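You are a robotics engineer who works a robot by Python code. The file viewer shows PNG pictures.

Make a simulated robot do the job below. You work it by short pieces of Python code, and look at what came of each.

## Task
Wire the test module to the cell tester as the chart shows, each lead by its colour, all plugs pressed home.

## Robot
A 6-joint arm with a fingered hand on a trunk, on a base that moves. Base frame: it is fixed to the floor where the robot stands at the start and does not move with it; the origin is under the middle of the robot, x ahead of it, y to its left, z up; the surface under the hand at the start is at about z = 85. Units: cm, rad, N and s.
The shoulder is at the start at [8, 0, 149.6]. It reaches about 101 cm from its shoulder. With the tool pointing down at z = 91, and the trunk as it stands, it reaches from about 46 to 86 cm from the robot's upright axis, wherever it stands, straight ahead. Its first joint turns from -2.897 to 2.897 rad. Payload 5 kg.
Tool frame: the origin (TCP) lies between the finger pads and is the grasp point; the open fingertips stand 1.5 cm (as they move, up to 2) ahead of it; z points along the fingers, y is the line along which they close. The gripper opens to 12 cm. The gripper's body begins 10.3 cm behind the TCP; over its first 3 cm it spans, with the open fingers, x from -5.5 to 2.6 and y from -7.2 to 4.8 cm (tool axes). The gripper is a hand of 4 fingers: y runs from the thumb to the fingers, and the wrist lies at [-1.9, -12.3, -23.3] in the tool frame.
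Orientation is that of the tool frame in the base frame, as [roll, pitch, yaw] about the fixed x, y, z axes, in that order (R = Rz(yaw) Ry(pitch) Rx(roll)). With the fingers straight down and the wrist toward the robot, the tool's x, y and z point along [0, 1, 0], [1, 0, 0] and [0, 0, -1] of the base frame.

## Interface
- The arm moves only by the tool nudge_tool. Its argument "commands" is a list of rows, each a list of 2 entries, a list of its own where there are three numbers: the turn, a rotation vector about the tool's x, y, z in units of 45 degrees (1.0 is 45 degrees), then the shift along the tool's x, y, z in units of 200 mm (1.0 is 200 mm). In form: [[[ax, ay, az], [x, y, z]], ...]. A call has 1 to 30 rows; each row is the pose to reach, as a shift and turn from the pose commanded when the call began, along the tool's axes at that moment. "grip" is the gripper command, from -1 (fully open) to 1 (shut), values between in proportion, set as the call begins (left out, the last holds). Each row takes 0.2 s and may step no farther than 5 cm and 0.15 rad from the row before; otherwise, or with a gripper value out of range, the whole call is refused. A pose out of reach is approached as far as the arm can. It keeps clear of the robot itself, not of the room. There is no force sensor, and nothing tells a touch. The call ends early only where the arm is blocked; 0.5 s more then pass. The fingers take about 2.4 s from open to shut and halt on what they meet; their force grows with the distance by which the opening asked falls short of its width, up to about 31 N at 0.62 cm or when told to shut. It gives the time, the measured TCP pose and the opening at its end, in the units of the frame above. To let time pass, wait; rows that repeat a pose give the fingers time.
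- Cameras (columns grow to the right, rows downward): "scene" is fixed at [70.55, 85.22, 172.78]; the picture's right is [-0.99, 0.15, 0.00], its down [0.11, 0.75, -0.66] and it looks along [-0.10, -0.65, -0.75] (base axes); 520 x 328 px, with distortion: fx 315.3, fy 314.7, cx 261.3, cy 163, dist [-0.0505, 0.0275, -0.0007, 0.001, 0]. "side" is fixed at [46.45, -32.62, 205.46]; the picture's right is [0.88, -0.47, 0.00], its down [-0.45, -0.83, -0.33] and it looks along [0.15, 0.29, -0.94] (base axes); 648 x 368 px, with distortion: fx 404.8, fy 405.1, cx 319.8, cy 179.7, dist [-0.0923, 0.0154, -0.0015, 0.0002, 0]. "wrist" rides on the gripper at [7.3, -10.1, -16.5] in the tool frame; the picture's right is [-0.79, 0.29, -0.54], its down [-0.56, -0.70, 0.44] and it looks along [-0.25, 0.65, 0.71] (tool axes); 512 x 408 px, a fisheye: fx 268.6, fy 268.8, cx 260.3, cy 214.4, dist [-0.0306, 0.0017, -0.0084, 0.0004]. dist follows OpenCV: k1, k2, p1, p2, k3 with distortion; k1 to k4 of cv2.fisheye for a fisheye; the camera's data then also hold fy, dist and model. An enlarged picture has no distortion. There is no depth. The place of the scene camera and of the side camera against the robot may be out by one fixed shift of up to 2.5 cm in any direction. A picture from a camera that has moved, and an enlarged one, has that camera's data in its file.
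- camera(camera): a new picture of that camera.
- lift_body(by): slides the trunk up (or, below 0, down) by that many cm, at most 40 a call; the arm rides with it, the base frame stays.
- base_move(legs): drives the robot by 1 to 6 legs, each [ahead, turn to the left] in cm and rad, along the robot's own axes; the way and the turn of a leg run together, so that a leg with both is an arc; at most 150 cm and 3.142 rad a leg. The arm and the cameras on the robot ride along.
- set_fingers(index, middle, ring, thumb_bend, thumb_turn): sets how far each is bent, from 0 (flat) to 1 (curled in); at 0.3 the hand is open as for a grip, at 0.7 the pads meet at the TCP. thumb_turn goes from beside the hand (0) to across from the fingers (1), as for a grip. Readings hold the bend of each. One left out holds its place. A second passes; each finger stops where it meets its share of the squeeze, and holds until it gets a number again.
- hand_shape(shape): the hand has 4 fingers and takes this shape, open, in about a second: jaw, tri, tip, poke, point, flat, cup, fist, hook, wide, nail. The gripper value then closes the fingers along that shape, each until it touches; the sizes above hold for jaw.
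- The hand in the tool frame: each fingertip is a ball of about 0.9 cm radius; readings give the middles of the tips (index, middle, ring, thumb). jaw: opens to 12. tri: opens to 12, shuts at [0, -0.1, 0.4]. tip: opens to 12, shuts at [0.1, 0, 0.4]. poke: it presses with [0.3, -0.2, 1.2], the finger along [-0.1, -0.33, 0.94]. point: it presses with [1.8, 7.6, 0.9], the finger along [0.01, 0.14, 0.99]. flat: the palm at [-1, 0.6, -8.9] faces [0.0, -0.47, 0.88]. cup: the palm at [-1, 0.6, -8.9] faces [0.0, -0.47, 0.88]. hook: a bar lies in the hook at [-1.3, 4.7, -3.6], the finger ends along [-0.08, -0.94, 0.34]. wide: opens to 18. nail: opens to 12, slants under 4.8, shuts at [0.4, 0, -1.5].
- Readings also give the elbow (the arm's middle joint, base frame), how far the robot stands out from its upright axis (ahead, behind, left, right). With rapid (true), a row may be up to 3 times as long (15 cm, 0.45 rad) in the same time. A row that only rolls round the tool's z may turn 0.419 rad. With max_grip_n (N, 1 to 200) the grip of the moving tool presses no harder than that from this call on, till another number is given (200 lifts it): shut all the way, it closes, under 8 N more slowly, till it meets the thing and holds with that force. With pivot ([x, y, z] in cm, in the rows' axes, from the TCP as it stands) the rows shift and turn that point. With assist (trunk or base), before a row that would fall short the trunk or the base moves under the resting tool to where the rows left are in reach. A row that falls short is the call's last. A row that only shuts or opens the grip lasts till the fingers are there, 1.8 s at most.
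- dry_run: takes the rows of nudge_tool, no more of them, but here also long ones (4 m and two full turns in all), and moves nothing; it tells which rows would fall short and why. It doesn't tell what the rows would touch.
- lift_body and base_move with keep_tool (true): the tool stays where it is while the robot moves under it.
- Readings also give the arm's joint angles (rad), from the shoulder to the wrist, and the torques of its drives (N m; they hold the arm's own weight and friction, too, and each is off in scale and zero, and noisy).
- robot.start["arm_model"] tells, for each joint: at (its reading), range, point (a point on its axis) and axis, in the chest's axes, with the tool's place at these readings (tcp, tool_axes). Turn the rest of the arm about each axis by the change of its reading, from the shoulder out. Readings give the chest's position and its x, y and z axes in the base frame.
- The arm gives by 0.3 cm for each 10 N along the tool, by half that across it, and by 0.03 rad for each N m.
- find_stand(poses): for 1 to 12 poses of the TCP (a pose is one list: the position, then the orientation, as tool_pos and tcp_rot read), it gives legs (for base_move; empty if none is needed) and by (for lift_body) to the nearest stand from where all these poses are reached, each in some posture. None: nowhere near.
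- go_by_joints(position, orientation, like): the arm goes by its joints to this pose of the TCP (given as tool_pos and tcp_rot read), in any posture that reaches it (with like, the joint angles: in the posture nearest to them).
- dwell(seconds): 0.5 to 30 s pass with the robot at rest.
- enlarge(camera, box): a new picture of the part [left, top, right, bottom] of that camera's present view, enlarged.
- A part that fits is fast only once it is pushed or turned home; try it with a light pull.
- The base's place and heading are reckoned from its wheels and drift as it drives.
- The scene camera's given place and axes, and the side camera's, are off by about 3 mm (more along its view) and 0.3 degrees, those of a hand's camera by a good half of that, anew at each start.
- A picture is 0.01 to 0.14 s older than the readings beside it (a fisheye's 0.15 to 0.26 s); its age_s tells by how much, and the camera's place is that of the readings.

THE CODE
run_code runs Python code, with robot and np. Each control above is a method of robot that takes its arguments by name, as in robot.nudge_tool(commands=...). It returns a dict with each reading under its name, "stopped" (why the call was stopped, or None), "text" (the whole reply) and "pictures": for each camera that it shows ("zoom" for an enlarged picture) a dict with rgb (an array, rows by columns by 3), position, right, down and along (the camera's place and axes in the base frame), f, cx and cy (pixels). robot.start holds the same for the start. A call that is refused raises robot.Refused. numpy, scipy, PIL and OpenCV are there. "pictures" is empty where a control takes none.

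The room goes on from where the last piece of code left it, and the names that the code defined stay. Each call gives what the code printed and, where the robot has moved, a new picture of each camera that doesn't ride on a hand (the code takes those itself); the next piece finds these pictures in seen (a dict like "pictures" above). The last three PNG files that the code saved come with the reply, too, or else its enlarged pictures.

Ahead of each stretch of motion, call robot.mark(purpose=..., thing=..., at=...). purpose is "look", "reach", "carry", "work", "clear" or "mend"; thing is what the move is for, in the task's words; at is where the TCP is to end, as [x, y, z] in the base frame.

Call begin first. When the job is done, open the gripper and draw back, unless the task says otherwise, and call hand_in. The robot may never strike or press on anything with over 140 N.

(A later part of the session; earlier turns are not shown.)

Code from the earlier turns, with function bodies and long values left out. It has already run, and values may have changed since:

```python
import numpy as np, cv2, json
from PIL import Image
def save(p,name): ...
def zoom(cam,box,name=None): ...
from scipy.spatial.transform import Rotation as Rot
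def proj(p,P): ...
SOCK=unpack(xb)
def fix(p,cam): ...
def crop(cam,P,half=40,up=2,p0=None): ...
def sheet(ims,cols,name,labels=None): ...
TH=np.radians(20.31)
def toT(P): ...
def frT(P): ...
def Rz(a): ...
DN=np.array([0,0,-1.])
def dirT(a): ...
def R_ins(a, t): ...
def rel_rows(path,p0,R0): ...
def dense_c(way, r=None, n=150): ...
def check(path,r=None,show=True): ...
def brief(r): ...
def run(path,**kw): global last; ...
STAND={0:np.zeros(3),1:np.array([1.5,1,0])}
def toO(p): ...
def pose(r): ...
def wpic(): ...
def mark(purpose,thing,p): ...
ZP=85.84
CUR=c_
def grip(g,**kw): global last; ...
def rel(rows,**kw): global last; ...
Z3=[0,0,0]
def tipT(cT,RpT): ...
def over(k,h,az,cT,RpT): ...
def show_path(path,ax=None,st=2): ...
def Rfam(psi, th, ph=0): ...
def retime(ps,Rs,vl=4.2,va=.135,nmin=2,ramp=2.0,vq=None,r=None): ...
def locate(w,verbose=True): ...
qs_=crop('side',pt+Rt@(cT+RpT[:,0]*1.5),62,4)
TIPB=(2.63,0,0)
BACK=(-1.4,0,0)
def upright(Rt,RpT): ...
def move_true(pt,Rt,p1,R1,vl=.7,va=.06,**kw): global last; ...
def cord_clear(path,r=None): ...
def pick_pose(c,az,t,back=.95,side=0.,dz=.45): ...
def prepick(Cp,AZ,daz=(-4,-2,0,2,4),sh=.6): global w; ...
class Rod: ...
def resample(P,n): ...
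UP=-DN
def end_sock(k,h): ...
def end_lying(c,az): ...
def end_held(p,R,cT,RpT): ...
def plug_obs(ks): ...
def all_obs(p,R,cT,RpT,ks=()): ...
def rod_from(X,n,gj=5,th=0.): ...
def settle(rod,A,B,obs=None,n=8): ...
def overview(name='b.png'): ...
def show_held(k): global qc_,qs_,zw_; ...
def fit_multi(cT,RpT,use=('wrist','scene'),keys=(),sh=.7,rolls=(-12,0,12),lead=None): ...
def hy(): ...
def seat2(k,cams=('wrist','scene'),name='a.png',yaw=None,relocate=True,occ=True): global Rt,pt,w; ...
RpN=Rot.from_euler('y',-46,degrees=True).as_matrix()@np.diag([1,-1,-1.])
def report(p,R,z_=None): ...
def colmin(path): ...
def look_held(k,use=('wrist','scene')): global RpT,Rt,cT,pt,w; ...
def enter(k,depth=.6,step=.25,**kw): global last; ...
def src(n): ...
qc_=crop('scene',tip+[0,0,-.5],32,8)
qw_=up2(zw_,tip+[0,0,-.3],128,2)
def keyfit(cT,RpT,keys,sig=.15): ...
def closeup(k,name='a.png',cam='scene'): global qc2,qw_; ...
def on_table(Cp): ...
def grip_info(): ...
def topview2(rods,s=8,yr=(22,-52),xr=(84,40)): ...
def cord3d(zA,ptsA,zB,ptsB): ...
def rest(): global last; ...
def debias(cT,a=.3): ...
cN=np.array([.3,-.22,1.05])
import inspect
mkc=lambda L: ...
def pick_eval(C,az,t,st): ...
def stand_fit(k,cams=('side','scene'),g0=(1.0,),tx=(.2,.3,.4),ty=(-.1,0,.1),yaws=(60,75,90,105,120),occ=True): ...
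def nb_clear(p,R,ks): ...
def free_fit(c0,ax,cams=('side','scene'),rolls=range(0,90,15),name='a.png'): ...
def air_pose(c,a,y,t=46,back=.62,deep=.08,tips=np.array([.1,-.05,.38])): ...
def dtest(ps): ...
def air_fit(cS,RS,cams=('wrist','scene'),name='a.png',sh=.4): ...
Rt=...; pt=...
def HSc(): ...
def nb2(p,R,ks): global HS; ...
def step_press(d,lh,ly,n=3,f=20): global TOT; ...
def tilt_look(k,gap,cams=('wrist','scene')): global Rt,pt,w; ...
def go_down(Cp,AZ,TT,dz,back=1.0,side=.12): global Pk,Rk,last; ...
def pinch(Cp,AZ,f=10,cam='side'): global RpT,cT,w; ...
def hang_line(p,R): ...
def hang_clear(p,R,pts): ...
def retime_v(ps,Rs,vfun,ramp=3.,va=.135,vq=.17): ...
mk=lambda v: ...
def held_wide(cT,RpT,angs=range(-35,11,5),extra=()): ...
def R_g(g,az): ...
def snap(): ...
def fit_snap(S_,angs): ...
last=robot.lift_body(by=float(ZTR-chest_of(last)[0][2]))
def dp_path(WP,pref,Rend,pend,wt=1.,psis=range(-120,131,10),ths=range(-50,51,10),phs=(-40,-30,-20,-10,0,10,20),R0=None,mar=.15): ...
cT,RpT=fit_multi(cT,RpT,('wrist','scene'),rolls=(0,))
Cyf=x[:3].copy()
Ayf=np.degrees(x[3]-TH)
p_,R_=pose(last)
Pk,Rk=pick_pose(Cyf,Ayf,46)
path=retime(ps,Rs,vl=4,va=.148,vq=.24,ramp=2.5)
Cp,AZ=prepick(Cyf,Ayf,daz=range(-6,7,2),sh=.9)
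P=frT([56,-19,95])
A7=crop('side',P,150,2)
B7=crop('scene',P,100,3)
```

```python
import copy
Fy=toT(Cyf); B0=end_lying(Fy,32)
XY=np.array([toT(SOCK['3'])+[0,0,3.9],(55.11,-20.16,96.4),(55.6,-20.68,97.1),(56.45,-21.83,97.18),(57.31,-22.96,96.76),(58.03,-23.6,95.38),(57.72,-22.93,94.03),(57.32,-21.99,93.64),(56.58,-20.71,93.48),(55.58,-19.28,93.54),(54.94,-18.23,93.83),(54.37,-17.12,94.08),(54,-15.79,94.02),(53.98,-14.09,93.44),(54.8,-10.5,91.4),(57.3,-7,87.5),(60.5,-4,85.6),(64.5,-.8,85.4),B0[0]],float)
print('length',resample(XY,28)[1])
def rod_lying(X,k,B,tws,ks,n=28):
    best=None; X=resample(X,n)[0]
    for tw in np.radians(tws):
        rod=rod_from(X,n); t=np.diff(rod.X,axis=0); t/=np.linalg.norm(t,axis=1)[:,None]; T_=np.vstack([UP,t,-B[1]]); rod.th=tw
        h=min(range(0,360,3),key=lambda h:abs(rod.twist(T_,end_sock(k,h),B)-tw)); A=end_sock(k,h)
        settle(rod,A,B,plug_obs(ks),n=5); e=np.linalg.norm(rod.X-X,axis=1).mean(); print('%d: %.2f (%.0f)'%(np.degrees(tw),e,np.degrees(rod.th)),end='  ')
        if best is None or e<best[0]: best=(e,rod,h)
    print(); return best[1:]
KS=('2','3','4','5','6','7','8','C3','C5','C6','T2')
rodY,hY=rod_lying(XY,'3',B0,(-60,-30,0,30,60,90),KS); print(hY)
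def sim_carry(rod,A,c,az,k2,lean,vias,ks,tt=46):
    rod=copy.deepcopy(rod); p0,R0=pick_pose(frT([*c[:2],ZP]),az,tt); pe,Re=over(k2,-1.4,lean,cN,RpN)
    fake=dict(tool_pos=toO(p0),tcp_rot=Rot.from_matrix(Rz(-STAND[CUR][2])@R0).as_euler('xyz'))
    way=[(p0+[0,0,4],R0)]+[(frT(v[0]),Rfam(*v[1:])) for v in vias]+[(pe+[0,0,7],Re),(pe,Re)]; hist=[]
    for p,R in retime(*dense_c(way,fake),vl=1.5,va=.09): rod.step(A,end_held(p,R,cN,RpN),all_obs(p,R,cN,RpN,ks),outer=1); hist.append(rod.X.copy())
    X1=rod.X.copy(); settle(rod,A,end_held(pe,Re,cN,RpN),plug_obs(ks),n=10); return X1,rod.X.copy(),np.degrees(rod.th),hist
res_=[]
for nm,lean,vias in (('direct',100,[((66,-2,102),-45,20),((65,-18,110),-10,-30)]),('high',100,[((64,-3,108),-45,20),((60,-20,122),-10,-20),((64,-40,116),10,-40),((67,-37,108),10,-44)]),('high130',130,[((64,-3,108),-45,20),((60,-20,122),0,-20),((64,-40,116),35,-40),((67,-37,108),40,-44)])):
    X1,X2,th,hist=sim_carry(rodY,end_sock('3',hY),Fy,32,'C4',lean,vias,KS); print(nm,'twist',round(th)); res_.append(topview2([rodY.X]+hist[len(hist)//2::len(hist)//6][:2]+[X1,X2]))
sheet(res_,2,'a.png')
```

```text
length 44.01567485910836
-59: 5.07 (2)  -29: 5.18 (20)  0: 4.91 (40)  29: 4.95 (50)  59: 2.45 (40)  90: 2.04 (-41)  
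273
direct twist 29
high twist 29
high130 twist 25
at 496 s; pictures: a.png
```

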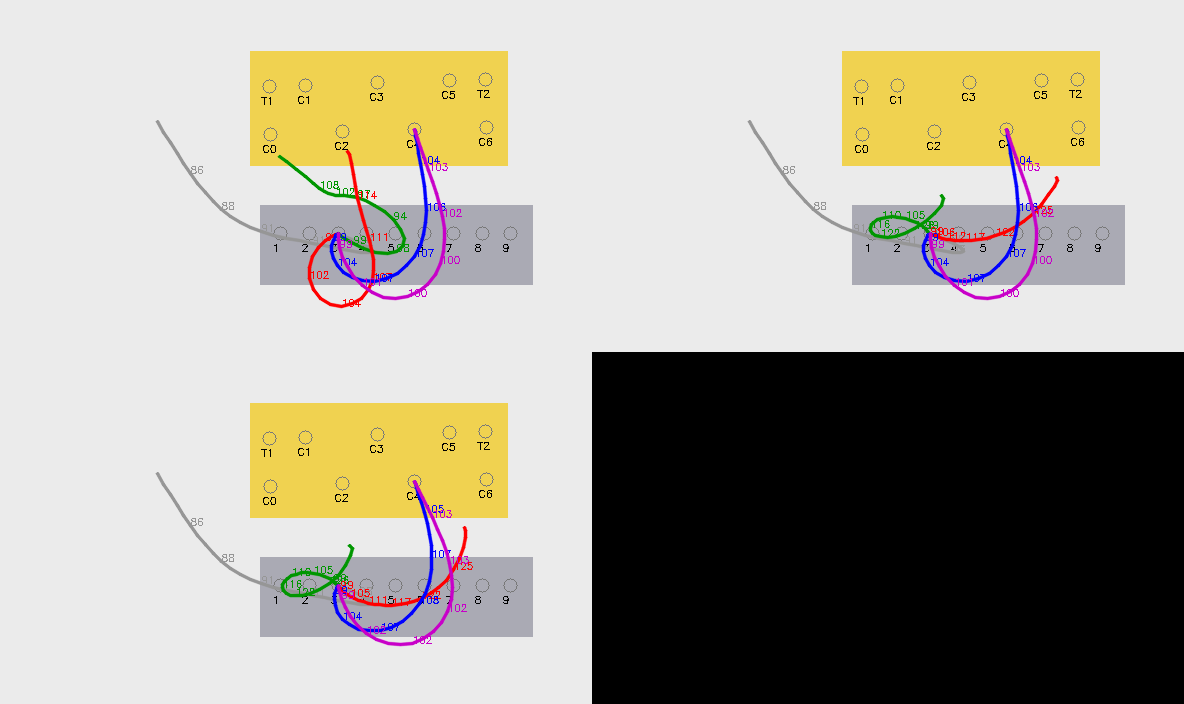

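```python
def rod_init(X,k,B,tw,n=28):
    rod=rod_from(resample(X,n)[0],n); t=np.diff(rod.X,axis=0); t/=np.linalg.norm(t,axis=1)[:,None]; T_=np.vstack([UP,t,-B[1]]); rod.th=np.radians(tw)
    return rod,min(range(0,360,3),key=lambda h:abs(rod.twist(T_,end_sock(k,h),B)-np.radians(tw)))
res_=[]
for nm,lean,vias in (('direct',100,[((66,-2,102),-45,20),((65,-18,110),-10,-30)]),('high',100,[((64,-3,108),-45,20),((60,-20,122),-10,-20),((64,-40,116),10,-40),((67,-37,108),10,-44)]),('high130',135,[((64,-3,108),-45,20),((60,-20,122),0,-20),((64,-40,116),35,-40),((67,-37,108),45,-44)]),('direct70',70,[((66,-2,102),-45,20),((65,-18,110),-25,-30)])):
    o=[]
    for tw in (-40,0,40):
        rod,h=rod_init(XY,'3',B0,tw); X1,X2,th,hist=sim_carry(rod,end_sock('3',h),Fy,32,'C4',lean,vias,KS); print(nm,tw,h,'twist',round(th)); o.append(X2)
    res_.append(topview2([XY]+o))
sheet(res_,2,'a.png')
```

```text
direct -40 42 twist -3
direct 0 3 twist 9
direct 40 324 twist 21
high -40 42 twist -3
high 0 3 twist 9
high 40 324 twist 21
high130 -40 42 twist -11
high130 0 3 twist -2
high130 40 324 twist 11
direct70 -40 42 twist 6
direct70 0 3 twist 3
direct70 40 324 twist 12
at 496 s; pictures: a.png
```

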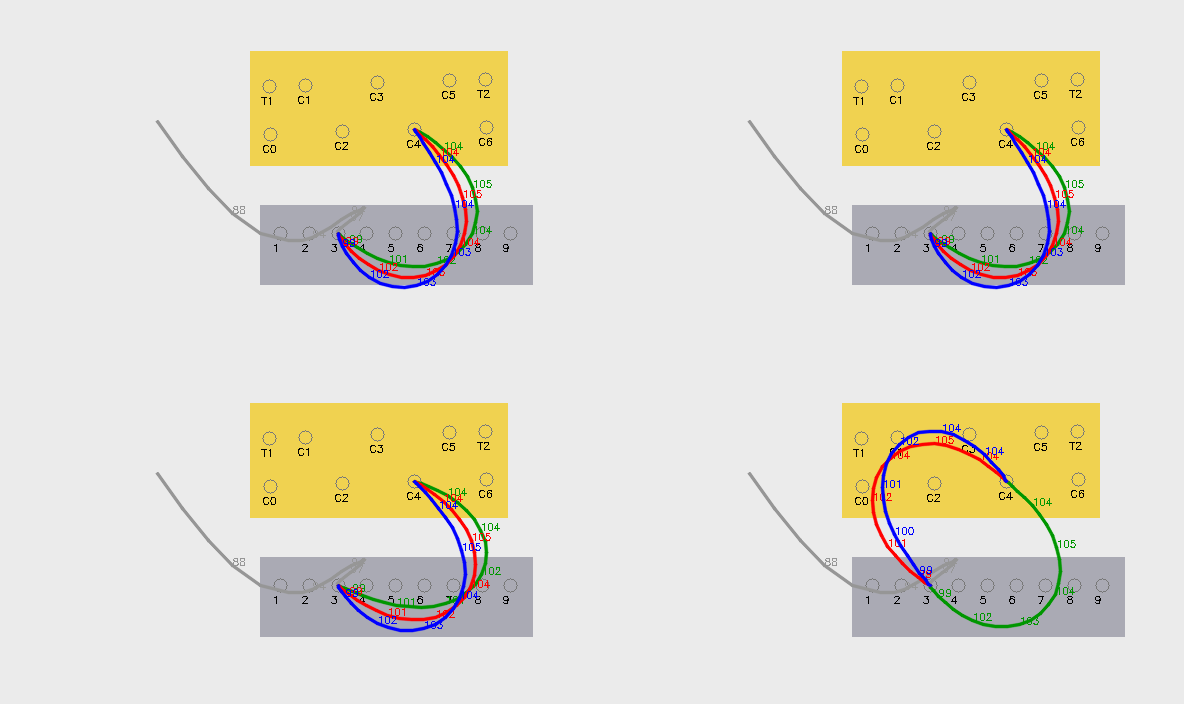

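```python
def go_down(Cp,AZ,TT,dz,back=1.0,side=.12,**kw):
    global Pk,Rk,last
    Pk,Rk=pick_pose(Cp,AZ,TT,side=side,dz=dz,back=back); p_,R_=pose(last); mid=Pk+(p_-Pk)*.3; mid[2]+=.15
    run(retime(*dense_c([(mid,Rk),(Pk,Rk)]),vl=1.2,ramp=1.6)+[(Pk,Rk)],**kw); print('  tq',last['joint torques'])
Cp=on_table(Cp); go_down(Cp,AZ,47,.45,back=.98,grip=.55); e=pose(last)[0][2]-Pk[2]; print(e)
if e<.27: pinch(Cp,AZ,cam='scene')
```

```text
t 497.9 T [69.99  3.17 86.39] gap 2.72 tips [0.14, 2.2, 0.39] [0.08, -2.27, 0.41] q [-1.379, 0.122, 0.0, 1.529, -0.787, -0.997, 2.066] stopped None
  err [0.14 0.06 0.1 ] [ 0.003  0.004 -0.   ]
  tq [0.01, 12.82, -0.58, 9.05, -0.52, 0.45, -0.16]
0.09999999999999432
t 499.0 T [69.86  3.25 86.31] gap 1.0 tips [0.22, 1.54, 0.48] [0.18, -1.36, 0.42] q [-1.381, 0.122, 0.0, 1.527, -0.791, -0.997, 2.068] stopped None
  tq [0.36, 13.5, -0.64, 9.3, -0.99, 0.4, -0.02]
held c [0.17 0.09 1.31] pitch 47.9 yaw 2.2 roll 2.0 rms 0.40 score 0.74
tips in plug frame [[-0.4, -1.59, 0.41], [-0.59, 1.3, 0.32]]
at 499 s; pictures: scene, side, a.png
```

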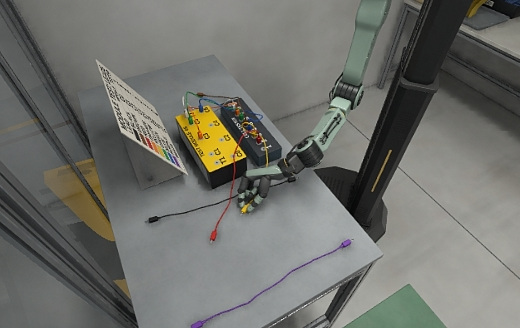

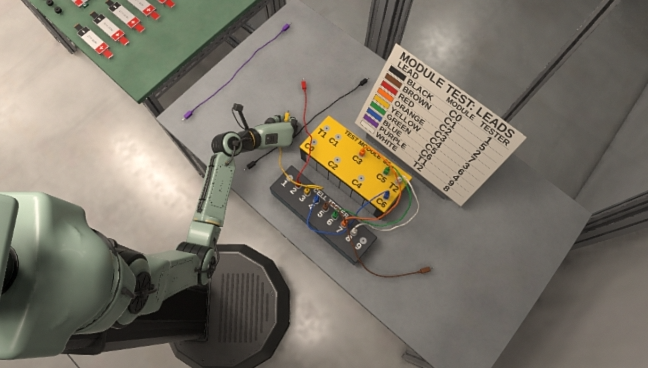

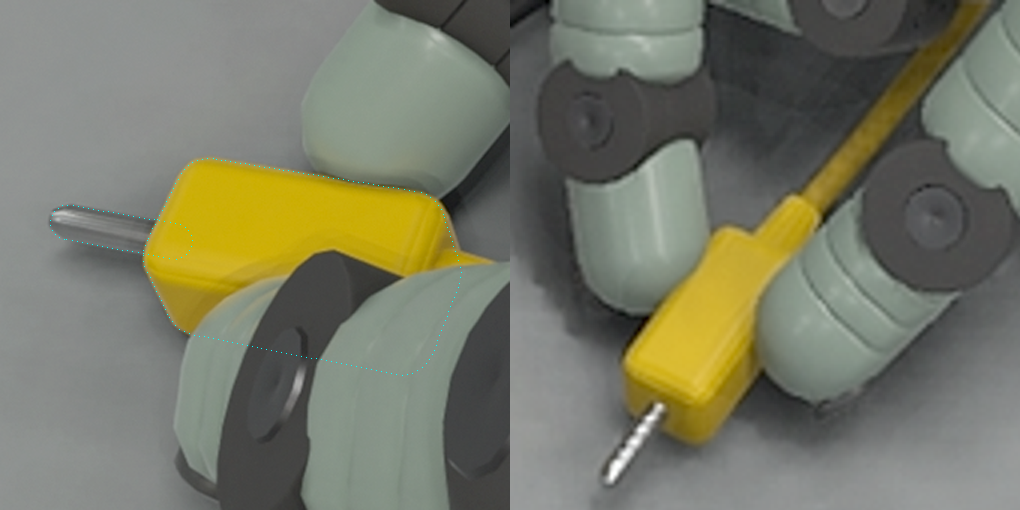

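```python
p_,R_=pose(last); pe,Re=over('C4',1.8,105,cT,RpT); print(report(*over('C4',-1.4,105,cT,RpT)),nb2(*over('C4',-1.4,105,cT,RpT),['C3','C6'])); pa=pe+frT((-.3,-2.5,5))
V=dp_path([(67,1.5,96),(62,-4,109),(59.5,-18,120),(63.5,-36,115)],[(-55,40),(-40,20),(-10,-10),(10,-38)],Re,pa)
ps,Rs=dense_c([(p_+[0,0,2],R_)]+V+[(pa,Re),(pe,Re)],n=300); path=retime(ps,Rs,vl=4,va=.148,vq=.22,ramp=2.5); check(path); cord_clear(path); print(colmin(path),dtest(path[:30])); show_path(path,RpT[:,0],3)
print(max(np.linalg.norm(p-SOCK['3']-[0,0,3.9]) for p,R in path))
```

```text
q [-0.83  0.16  0.    1.94 -0.39 -1.27 -0.58] m 0.63 col 9.4 {'table': 11.4, 'mod': 1.8, 'tes': 8.8, 'chart': 13.9, 'arm': 14.8}{'blue': 6.7, 'white': 9.7, 'green': 6.0, 'orange': 1.7, 'brown': 7.8, 'red': 6.9} {'C3': 2.02, 'C6': 7.47}
   (67, 1.5, 96) (-50, 40, -10) [-1.42  0.1   0.    1.84 -0.79 -1.28  1.74]
   (62, -4, 109) (-40, 20, -20) [-1.43  0.19  0.    2.21 -0.86 -1.67  1.05]
   (59.5, -18, 120) (-30, -20, -30) [-1.27  0.32  0.    2.41 -1.   -1.74  0.  ]
   (63.5, -36, 115) (0, -50, 0) [-0.81  0.36  0.    2.19 -0.64 -1.66 -0.71]
rows 24 joint margin 0.15 at 13 max dq 0.22 {'table': 1.5, 'mod': 3.4, 'tes': 6.2, 'chart': 15.4, 'arm': 11.1} q end [-0.83  0.2   0.    1.99 -0.38 -1.36 -0.62]
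  cord orange [22, 22, 22, 22, 22, 23, 23, 24, 24, 24, 24, 24, 23, 21, 20, 18, 17, 15, 12, 8, 5, 3, 2, 2]
7.4 every row is in reach
   [69.9  3.2 87.1] [ 0.87  0.49 -0.02] z [ 0.62  0.39 -0.68]
   [66.8  1.4 96.5] [ 0.85  0.5  -0.13] z [ 0.59  0.27 -0.76]
   [ 62.7  -2.7 106.8] [ 0.79  0.49 -0.36] z [ 0.49  0.08 -0.87]
   [ 60.5  -9.3 115.3] [ 0.69  0.38 -0.62] z [ 0.38 -0.21 -0.9 ]
   [ 59.5 -18.4 120. ] [ 0.55  0.15 -0.82] z [ 0.28 -0.51 -0.81]
   [ 61.  -29.9 118.3] [ 0.28  0.02 -0.96] z [ 0.11 -0.65 -0.75]
   [ 64.5 -35.6 113.3] [ 0.03 -0.1  -0.99] z [ 0.04 -0.74 -0.67]
   [ 67.6 -30.8 103.2] [ 0. -0. -1.] z [ 0.15 -0.65 -0.74]
   [ 67.7 -29.3 100.3] [ 0. -0. -1.] z [ 0.15 -0.65 -0.74]
28.986047978185034
at 499 s; pictures: scene, side
```

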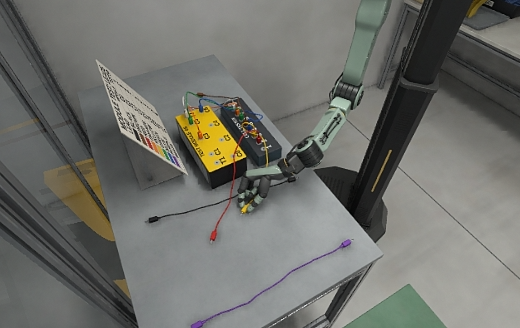

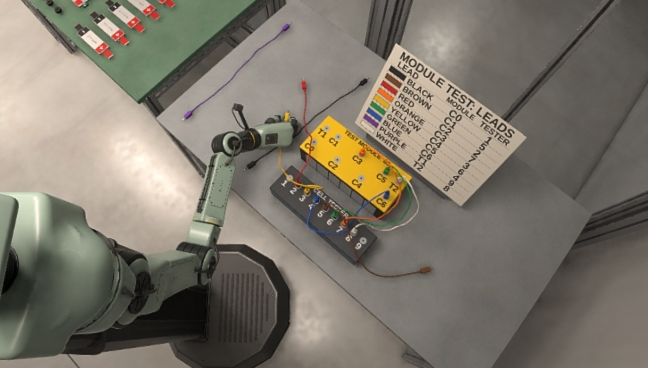

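```python
mark('carry','yellow lead to module socket C4',pe); run([(p_,R_)]+path,grip=1,max_grip_n=13); rest()
S1=snap(); c_,R2,im=fit_snap(S1,(25,33,41,49,57)); cT,RpT=debias(c_),R2
look_held('C4',('wrist','side')); grip_info(); overview('b.png')
```

```text
t 504.6 T [ 67.92 -29.41 100.4 ] gap 0.74 tips [0.22, 1.4, 0.53] [0.09, -1.35, 0.24] q [-0.827, 0.201, 0.0, 1.986, -0.382, -1.356, -0.625] stopped None
  err [ 0.19 -0.09  0.05] [-0.004  0.002  0.002]
t 505.1 [0.14 0.06 1.38] pitch 49.9 yaw -3.8 roll -3.5 rms 0.83 sc 0.90 tips [[-0.57, -1.46, 0.28], [-0.59, 1.32, 0.43]]
locate dT [ 0.16 -0.11 -0.08] [-0.002  0.    -0.003] {'T1': 0.019, 'C1': 0.004, 'C0': 0.048, 'C2': 0.002, 'C4': 0.002}
refit c [ 0.19 -0.07  1.11] moved [-0.05  0.   -0.02] pitch 50.2 yaw -4.0 rms 0.85 score 0.89
multi c [ 0.24 -0.15  0.97] pitch 49.3 yaw -4.3 roll -5.2 rms 0.84 key err []
tip - socket (T) [-0.05 -0.35  1.92] axis [-0.108 -0.055 -0.993]
model: wrist tip [170. 236.] side back [772. 189.] scene tip ball [1261.  320.]
tips in plug frame [[-0.46, -1.54, 0.14], [-0.46, 1.24, 0.38]]
at 505 s; pictures: scene, side, a.png, b.png
```

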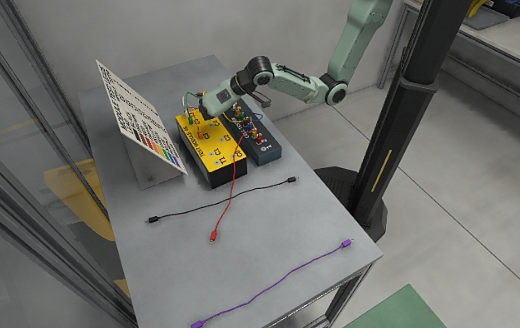

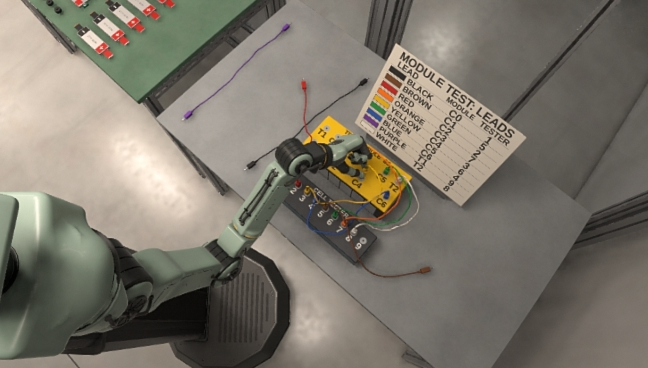

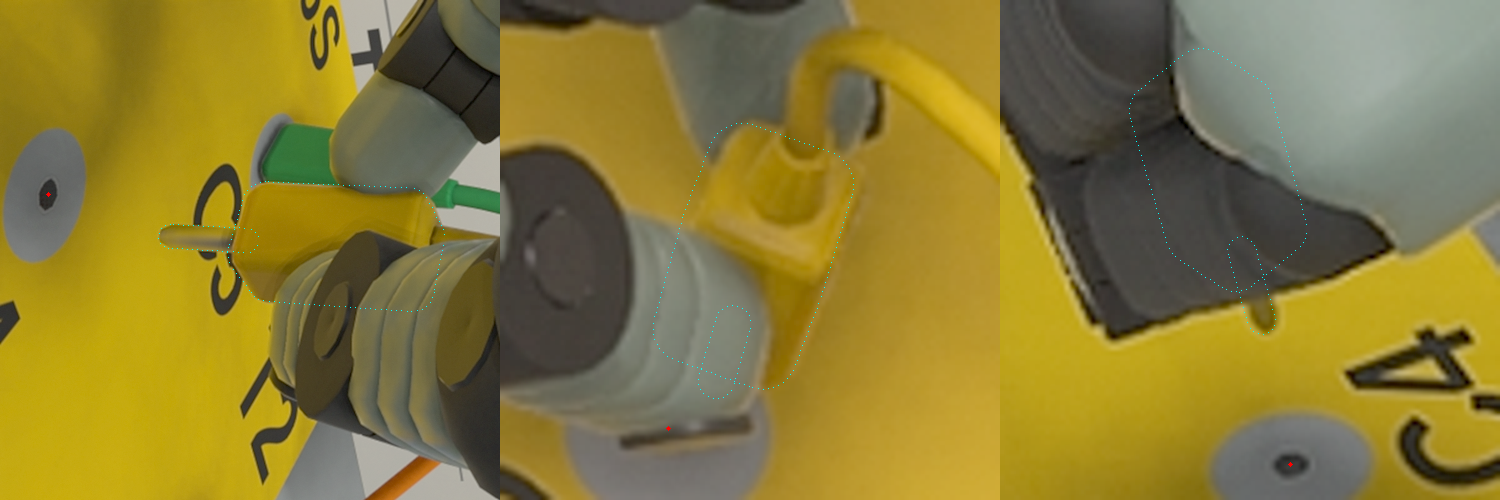

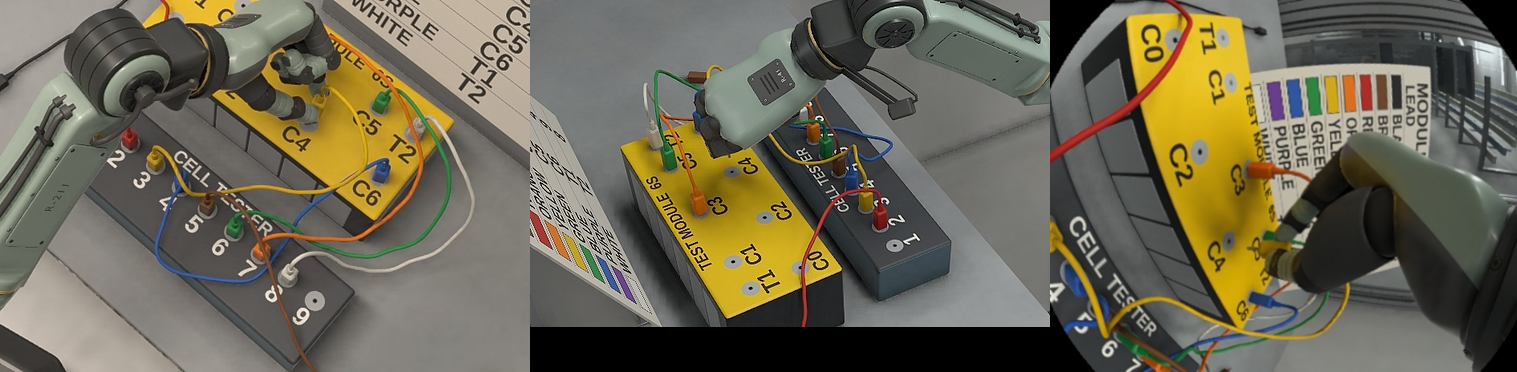

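```python
cT,RpT=fit_multi(cT,RpT,('wrist',),keys=[(qs_,(780-500,197),BACK,.02),(qc_,(1263-1000,318),TIPB,.02)],rolls=(0,)); show_held('C4')
mark('work','plug yellow into C4',SOCK['C4']+[0,0,4.]); R1=upright(Rt,RpT); p1=SOCK['C4']+[0,0,.4]-R1@tipT(cT,RpT); move_true(pt,Rt,p1,R1); rest()
w=wpic(); pt,Rt,S=locate(w); show_held('C4'); closeup('C4','b.png'); print(last['fingertips'])
```

```text
multi c [ 0.19 -0.15  0.99] pitch 48.0 yaw -4.1 roll -1.1 rms 0.94 key err [0.058, 0.032]
tip - socket (T) [-0.04 -0.33  1.94] axis [-0.11  -0.033 -0.993]
model: wrist tip [172. 232.] side back [780. 186.] scene tip ball [1261.  320.]
t 506.3 T [ 67.48 -29.24  98.83] gap 0.61 tips [0.22, 1.4, 0.53] [0.07, -1.38, 0.38] q [-0.815, 0.112, 0.0, 2.011, -0.368, -1.194, -0.545] stopped None
  tq [-0.08, 14.46, -0.61, 10.88, -0.36, 1.76, 0.27]
locate dT [ 0.14 -0.06  0.03] [-0.001  0.002 -0.002] {'T1': 0.015, 'C1': 0.007, 'C0': 0.034, 'C2': 0.008, 'C4': 0.003}
tip - socket (T) [-0.06  0.03  0.43] axis [ 0.003  0.001 -1.   ]
model: wrist tip [172. 232.] side back [771. 205.] scene tip ball [1265.  318.]
tip - socket [-0.06  0.03  0.43] axis [ 0.003  0.001 -1.   ]
[[0.22, 1.4, 0.53], [-1.15, -0.28, -6.94], [-3.29, -0.52, -7.76], [0.07, -1.38, 0.38]]
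at 507 s; pictures: scene, side, a.png, b.png
```

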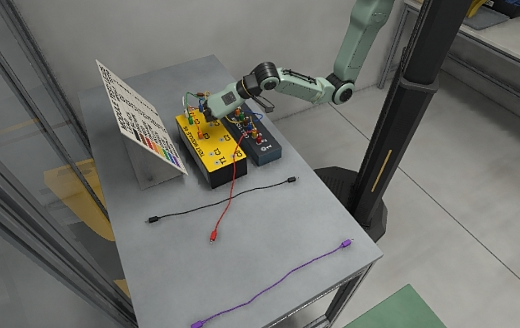

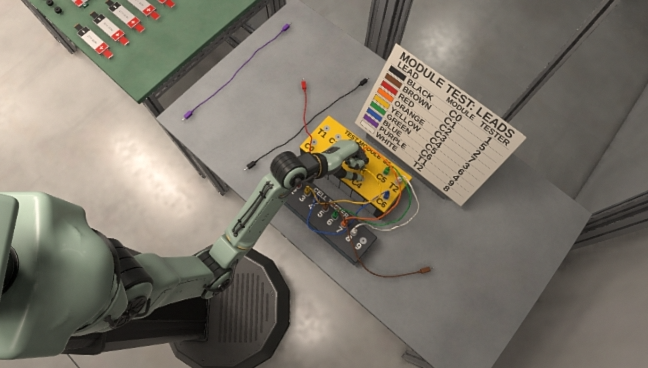

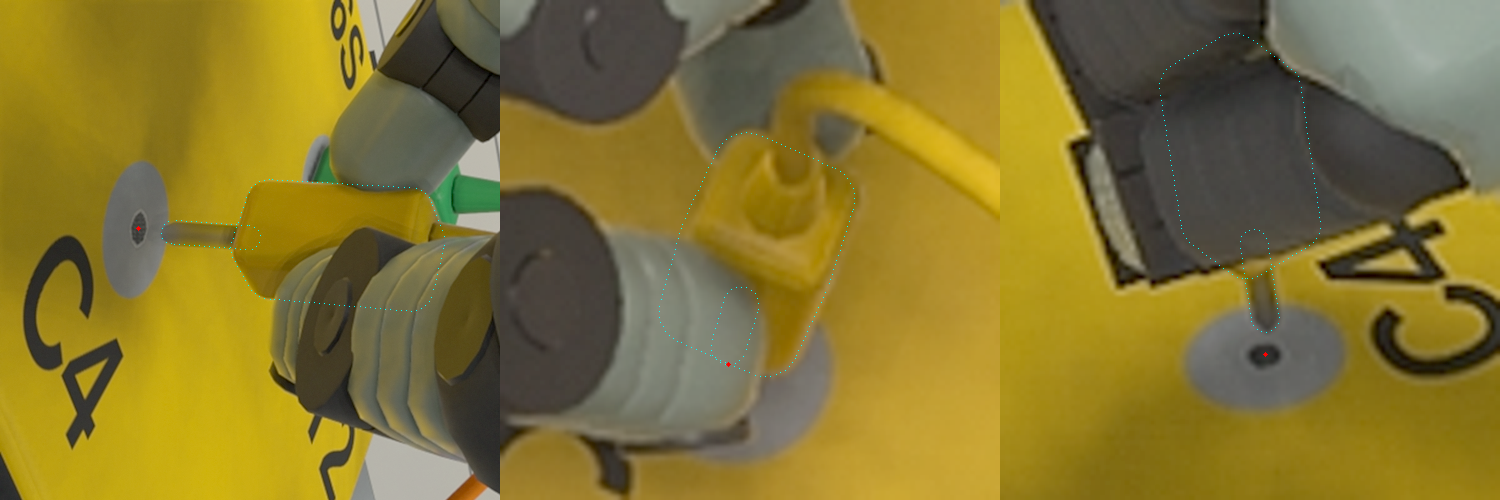

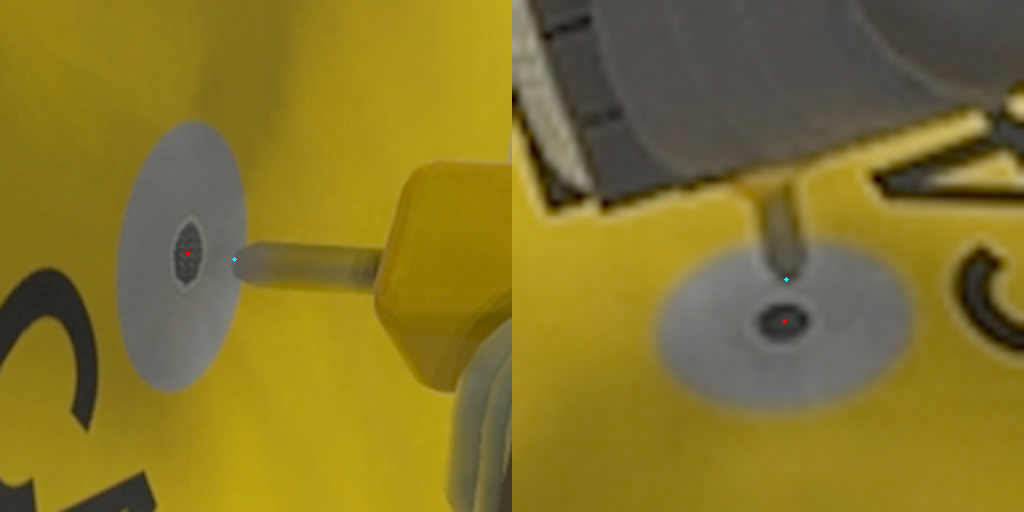

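```python
cT,RpT=keyfit(cT,RpT,[(qw_,(251,265),TIPB),(qc2,(786-512,260),TIPB),(qs_,(775-500,207),BACK)],sig=.03); print(toT(pt+Rt@tipT(cT,RpT)-SOCK['C4']).round(2),toT(Rt@RpT[:,0]).round(3))
enter('C4',.7); TOT=np.zeros(3); print(last['joint torques'])
step_press(.5,-.08,-.13); x=tilt_look('C4',.65,('wrist','side'))
```

```text
key res [0.01 0.01 0.  ]
[-0.08 -0.    0.42] [-0.006  0.004 -1.   ]
t 508.4 T [ 67.63 -29.12  97.82] gap 0.62 tips [0.14, 1.47, 0.59] [-0.04, -1.32, 0.42] q [-0.819, 0.099, 0.0, 1.988, -0.382, -1.154, -0.527] stopped None
[0.43, 12.22, -0.59, 9.27, -0.04, 1.09, 0.25]
t 509.5 T [ 67.68 -29.07  97.75] gap 0.63 tips [1.1, 1.33, 0.5] [-0.07, -1.17, 0.24] q [-0.817, 0.094, 0.0, 1.984, -0.382, -1.134, -0.522] stopped None
  tq [1.09, 7.22, -0.72, 6.1, 0.17, -0.75, 0.21]
[0.62, 11.41, -0.64, 8.29, 0.11, 0.45, 0.24] [[0.62, 1.39, 0.54], [0.09, -1.24, 0.22]]
gap 0.67 yaw 19 top leans (x,y) -0.030 0.021 shift [-0.01  0.01] rms 0.46
tip - socket [-0.11  0.   -0.97] axis [ 0.004  0.    -1.   ]
at 510 s; pictures: scene, side, a.png, b.png
```

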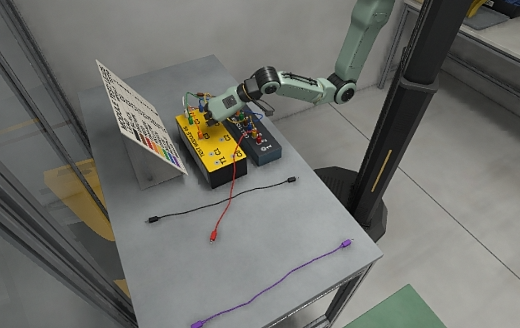

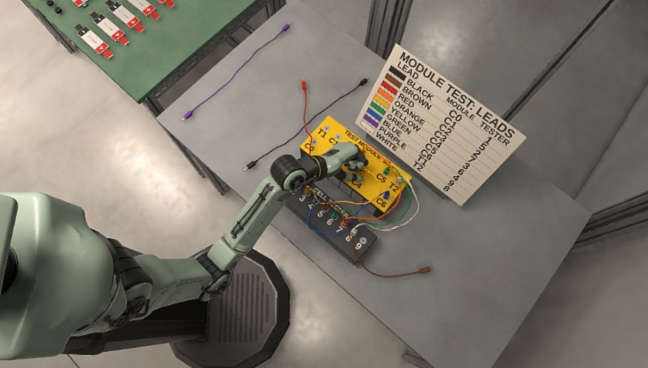

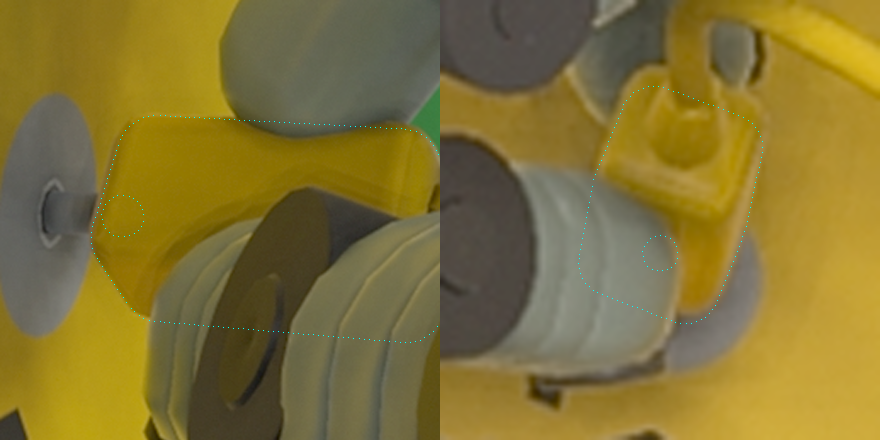

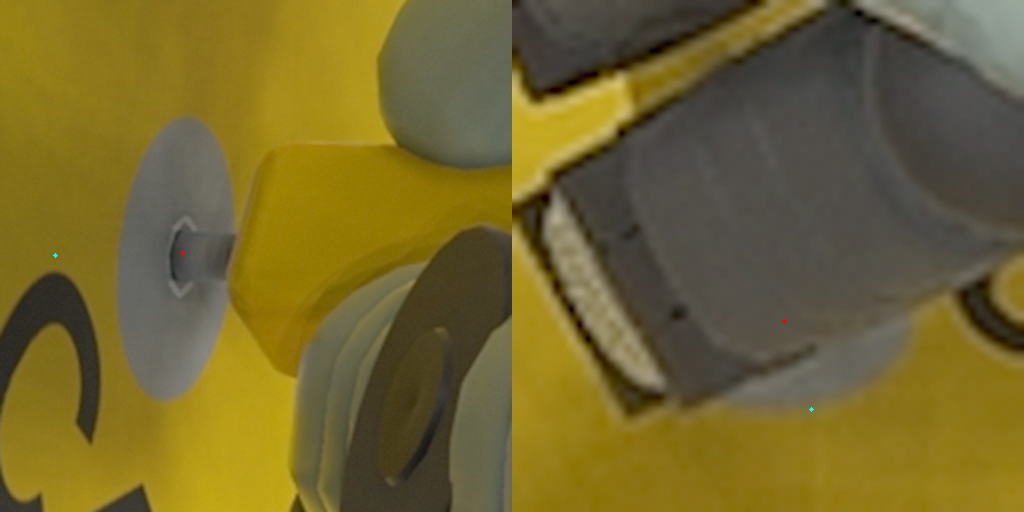

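```python
q=crop('side',SOCK['C4']+[0,0,2.8+.67],40,8); m=(255*(q['rgb']/255.)**.8).astype(np.uint8)
for d_ in ((0,0),(.3,0),(0,.3)):
    u=proj(q,SOCK['C4']+frT([d_[0],d_[1],2.8+.67]))[0]; cv2.circle(m,(int(round(u[0])),int(round(u[1]))),3,(255,0,0) if d_==(0,0) else ((0,255,0) if d_[0] else (0,0,255)),-1); print(d_,u.round(0))
Image.fromarray(m).save('a.png'); print(last['fingertips'],last['bend'])
```

```text
(0, 0) [329. 325.]
(0.3, 0) [361. 289.]
(0, 0.3) [290. 293.]
[[0.62, 1.39, 0.54], [-1.15, -0.28, -6.94], [-3.29, -0.52, -7.76], [0.09, -1.24, 0.22]] [0.65, 1.0, 1.0, 0.68, 1.0]
at 510 s; pictures: a.png
```

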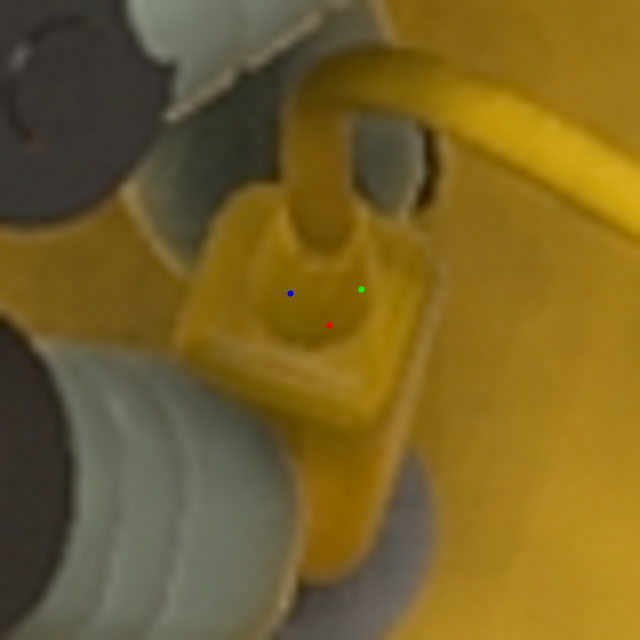

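```python
h_,y_=hy(); l=h_*-.12+y_*-.1; L=h_*-.28+y_*-.25
rel([(Z3,Rt.T@(l*.6)),(Z3,Rt.T@(l+DN*.12))]+[(Z3,Rt.T@(l+(L-l)*u+DN*(.12+1.33*u))) for u in (.2,.4,.6,.8,1)]); TOT=TOT+L; rest(); print(last['joint torques'],last['fingertips'])
g=seat2('C4',('wrist',),name='b.png'); closeup('C4','a.png',cam='side')
```

```text
t 512.0 T [ 67.31 -29.38  96.7 ] gap 0.63 tips [0.78, 1.57, 0.57] [0.05, -1.05, 0.33] q [-0.81, 0.079, 0.0, 1.969, -0.384, -1.103, -0.517] stopped None
  tq [0.81, 3.73, -0.49, 1.38, 1.19, -1.74, 0.37]
[6.01, 10.46, -0.44, 6.47, -2.12, 0.46, -0.23] [[0.58, 1.03, 0.49], [-1.15, -0.28, -6.94], [-3.29, -0.52, -7.76], [-0.51, -0.73, 0.25]]
Traceback (most recent call last):
  File "code319", line 3, in <module>
    g=seat2('C4',('wrist',),name='b.png'); closeup('C4','a.png',cam='side')
  File "code78", line 15, in seat2
    s,x,d=coarse(z,model,[g,yaw+dy,0,0],[np.zeros(4)],.05,occl)
          ~~~~~~^^^^^^^^^^^^^^^^^^^^^^^^^^^^^^^^^^^^^^^^^^^^^^^
  File "code31", line 26, in coarse
    pn=[outpts(z,*parts[i],Os[i])[:2] for i in (0,1) if len(Os[i])]; pts=np.vstack([a for a,b in pn]); n=np.vstack([b for a,b in pn])
                                                                         ~~~~~~~~~^^^^^^^^^^^^^^^^^^^
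ValueError: need at least one array to concatenate
at 513 s; pictures: scene, side, 2371_zoom.png, 2372_zoom.png, 2373_zoom.png
```

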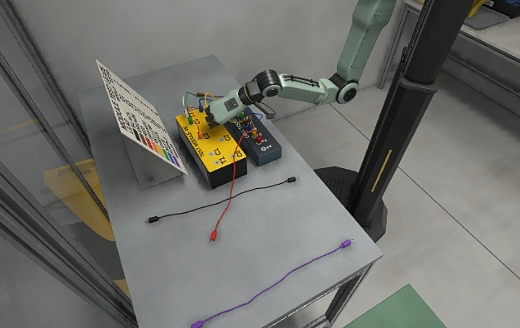

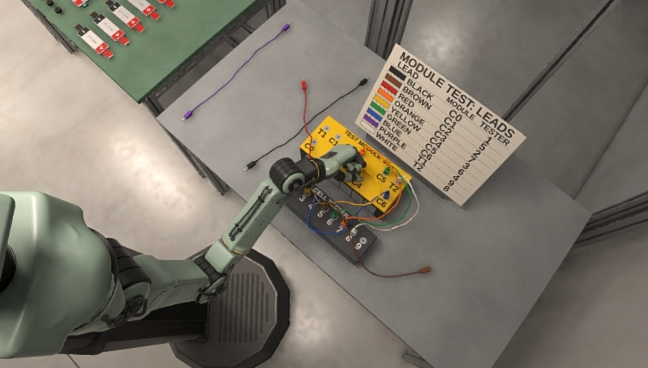

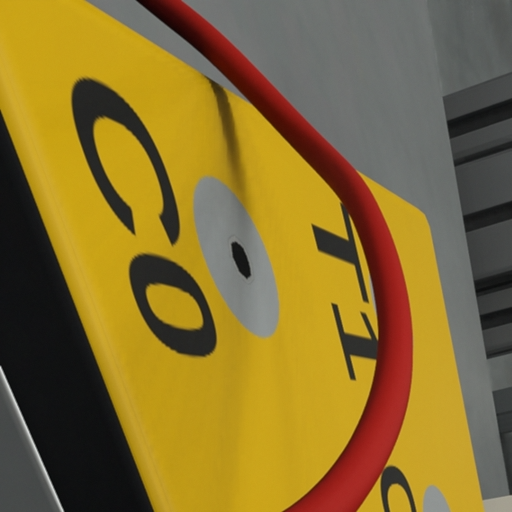

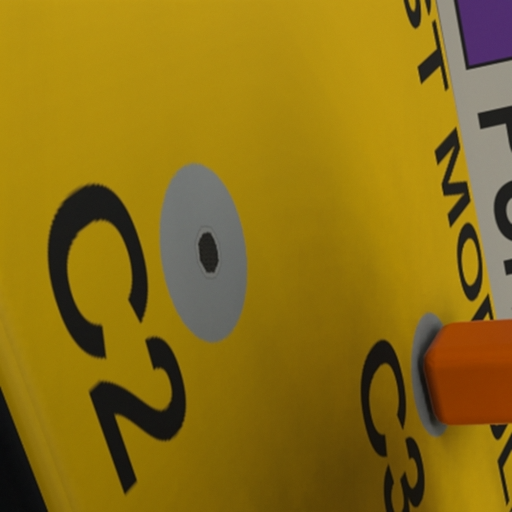

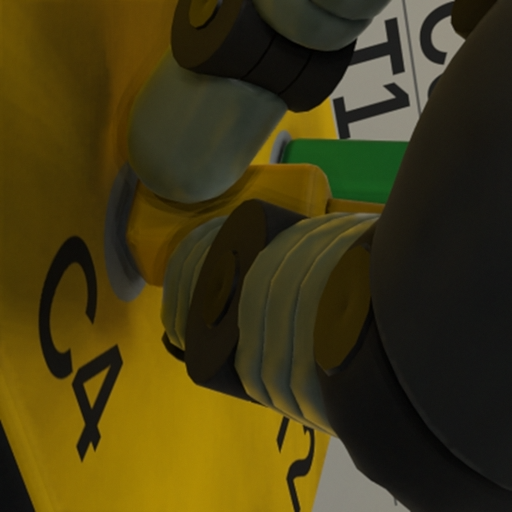

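```python
closeup('C4','a.png',cam='side'); brief(last); print(toT(pt),[toT(pt+Rt@np.array(t)).round(2) for t in last['fingertips']],toT(SOCK['C4']))
q=crop('side',SOCK['C4']+[0,0,2.8],40,8); m=(255*(q['rgb']/255.)**.8).astype(np.uint8)
for d_ in ((0,0),(.3,0),(0,.3)):
    u=proj(q,SOCK['C4']+frT([d_[0],d_[1],2.8]))[0]; cv2.circle(m,(int(round(u[0])),int(round(u[1]))),3,(255,0,0) if d_==(0,0) else ((0,255,0) if d_[0] else (0,0,255)),-1)
Image.fromarray(m).save('b.png')
```

```text
tip - socket [-0.37  0.38 -2.14] axis [ 0.016  0.002 -1.   ]
t 512.5 T [ 67.28 -28.9   96.33] gap 0.46 tips [0.58, 1.03, 0.49] [-0.51, -0.73, 0.25] q [-0.812, 0.072, 0.0, 1.969, -0.377, -1.096, -0.51] stopped None
[ 67.276 -28.898  96.33 ] [array([ 68.31, -28.51,  95.68]), array([ 65.44, -25.43, 102.18]), array([ 65.29, -26.54, 104.19]), array([ 66.71, -29.62,  96.42])] [ 67.774 -29.841  94.782]
at 513 s; pictures: a.png, b.png
```

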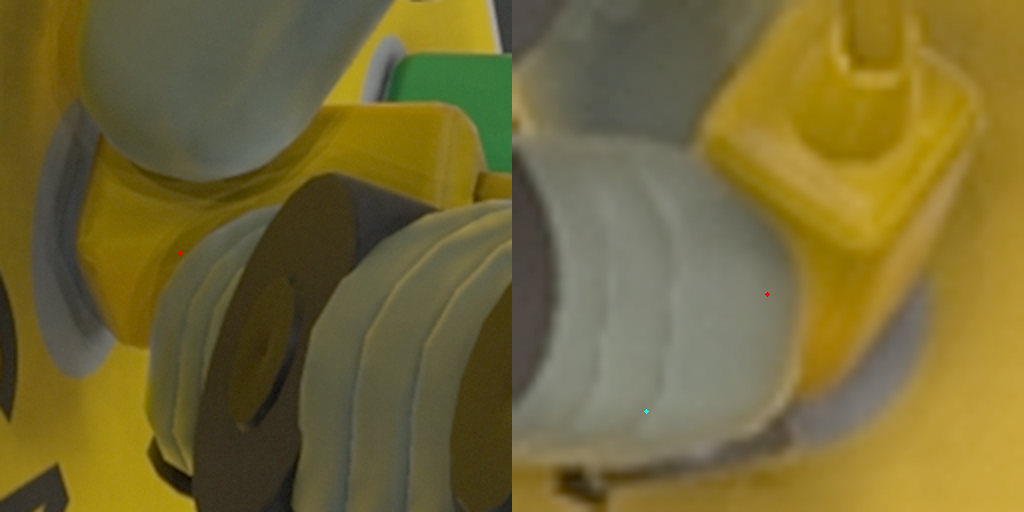

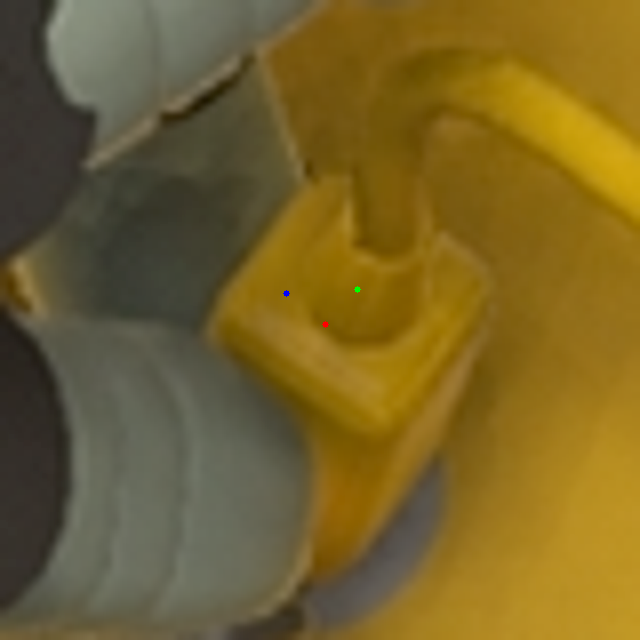

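```python
mark('mend','pinch the yellow plug in C4 anew',SOCK['C4']+[0,0,2.4])
rel([(Z3,Rt.T@(-DN*d-TOT*u)) for d,u in ((.3,.2),(.7,.4),(1.1,.6),(1.4,.6))],grip=.58,max_grip_n=8); rest(); print(last['joint torques'])
w=wpic(); pt,Rt,S=locate(w); g=seat2('C4',('wrist','side'),name='b.png',yaw=TH+np.radians(8),relocate=False); print(toT(pt),[toT(pt+Rt@np.array(t)).round(2) for t in last['fingertips']])
```

```text
t 513.8 T [ 67.49 -29.38  97.18] gap 3.0 tips [0.1, 2.59, 0.59] [-0.11, -2.45, 0.24] q [-0.813, 0.091, 0.0, 1.979, -0.38, -1.138, -0.525] stopped None
  tq [-0.65, 13.6, -0.75, 10.91, -0.24, 1.54, 0.26]
[0.23, 14.55, -0.36, 10.66, -0.22, 1.64, 0.21]
locate dT [ 0.02 -0.09  0.11] [-0.001  0.002 -0.005] {'T1': 0.019, 'C1': 0.004, 'C0': 0.019, 'C2': 0.003}
seat C4 wrist gap 0.08 yaw -15 rms 0.67 score 0.78
seat C4 side gap -0.02 yaw -0 rms 0.83 score 0.78
[ 67.611 -29.34   97.271] [array([ 69.82, -29.01,  96.96]), array([ 66.07, -26.57, 102.08]), array([ 65.73, -27.75, 104.33]), array([ 65.5 , -30.11,  96.81])]
at 514 s; pictures: scene, side, b.png
```

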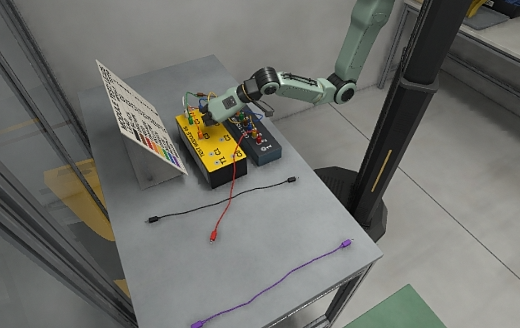

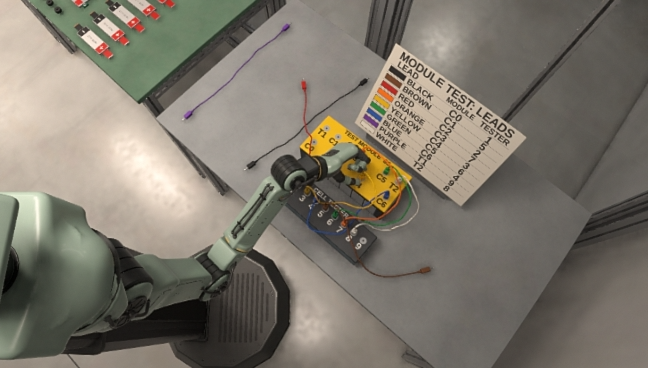

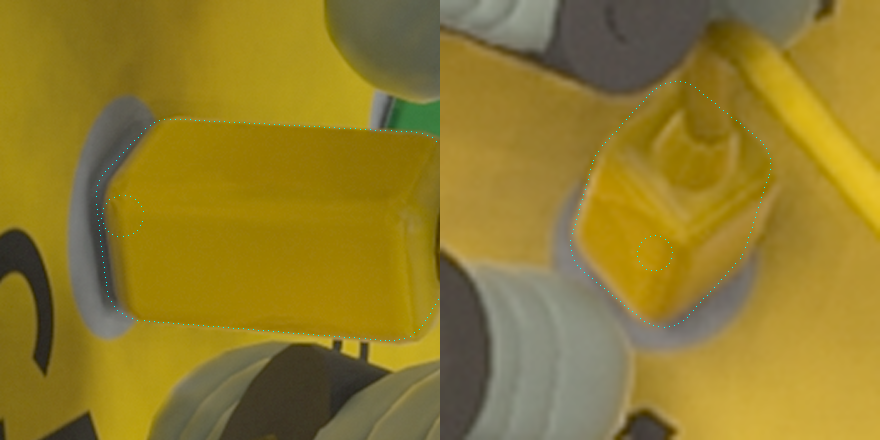

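```python
def regrip_pose(k,lean,t=48,hz=2.0,deep=.12):
    R=R_ins(lean,t); return SOCK[k]+[0,0,hz]-dirT(lean)*deep-R@np.array([.15,0,.42]),R
p1,R1=regrip_pose('C4',84); print(toT(p1),report(p1,R1),nb_clear(p1,R1,['C3','C5','C6']))
path=retime([pt,p1],[Rt,R1],vl=.5,va=.1,ramp=1.5); last=robot.nudge_tool(commands=rel_rows(path+[path[-1]],pt,Rt)); brief(last)
grip(1,max_grip_n=14); rest(); print(last['joint torques'],last['fingertips']); g=seat2('C4',('wrist','side'),name='b.png',yaw=TH+np.radians(-8)); print(toT(pt),[toT(pt+Rt@np.array(t)-SOCK['C4']).round(2) for t in last['fingertips']])
```

```text
[ 67.779 -29.791  97.194] q [-0.92  0.25  0.    1.79 -0.7  -1.41 -0.19] m 0.60 col 9.8 {'table': 11.6, 'mod': 1.9, 'tes': 8.9, 'chart': 13.4, 'arm': 13.3}{'blue': 6.9, 'white': 8.7, 'green': 4.9, 'orange': 0.9, 'brown': 8.8, 'red': 6.8} {'C3': 1.71, 'C5': 4.07, 'C6': 7.01}
t 516.0 T [ 67.61 -29.83  97.11] gap 2.64 tips [0.15, 2.19, 0.53] [0.04, -2.27, 0.34] q [-0.918, 0.25, 0.0, 1.799, -0.702, -1.405, -0.188] stopped None
t 517.9 T [ 67.6  -29.85  97.08] gap 1.14 tips [0.15, 1.51, 0.54] [0.06, -1.29, 0.38] q [-0.918, 0.248, 0.0, 1.801, -0.7, -1.403, -0.19] stopped None
[-0.29, 17.05, -0.7, 10.52, -0.81, 0.89, 0.19] [[0.15, 1.51, 0.54], [-1.19, -0.31, -6.84], [-3.31, -0.59, -7.73], [0.06, -1.29, 0.38]]
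seat C4 wrist gap 0.05 yaw -7 rms 0.48 score 0.88
seat C4 side gap -0.34 yaw -6 rms 0.51 score 0.84
[ 67.784 -30.006  97.148] [array([ 1.49, -0.57,  1.87]), array([0.07, 3.54, 8.24]), array([-0.32,  2.6 , 10.32]), array([-1.29, -0.24,  2.04])]
at 518 s; pictures: scene, side, b.png
```

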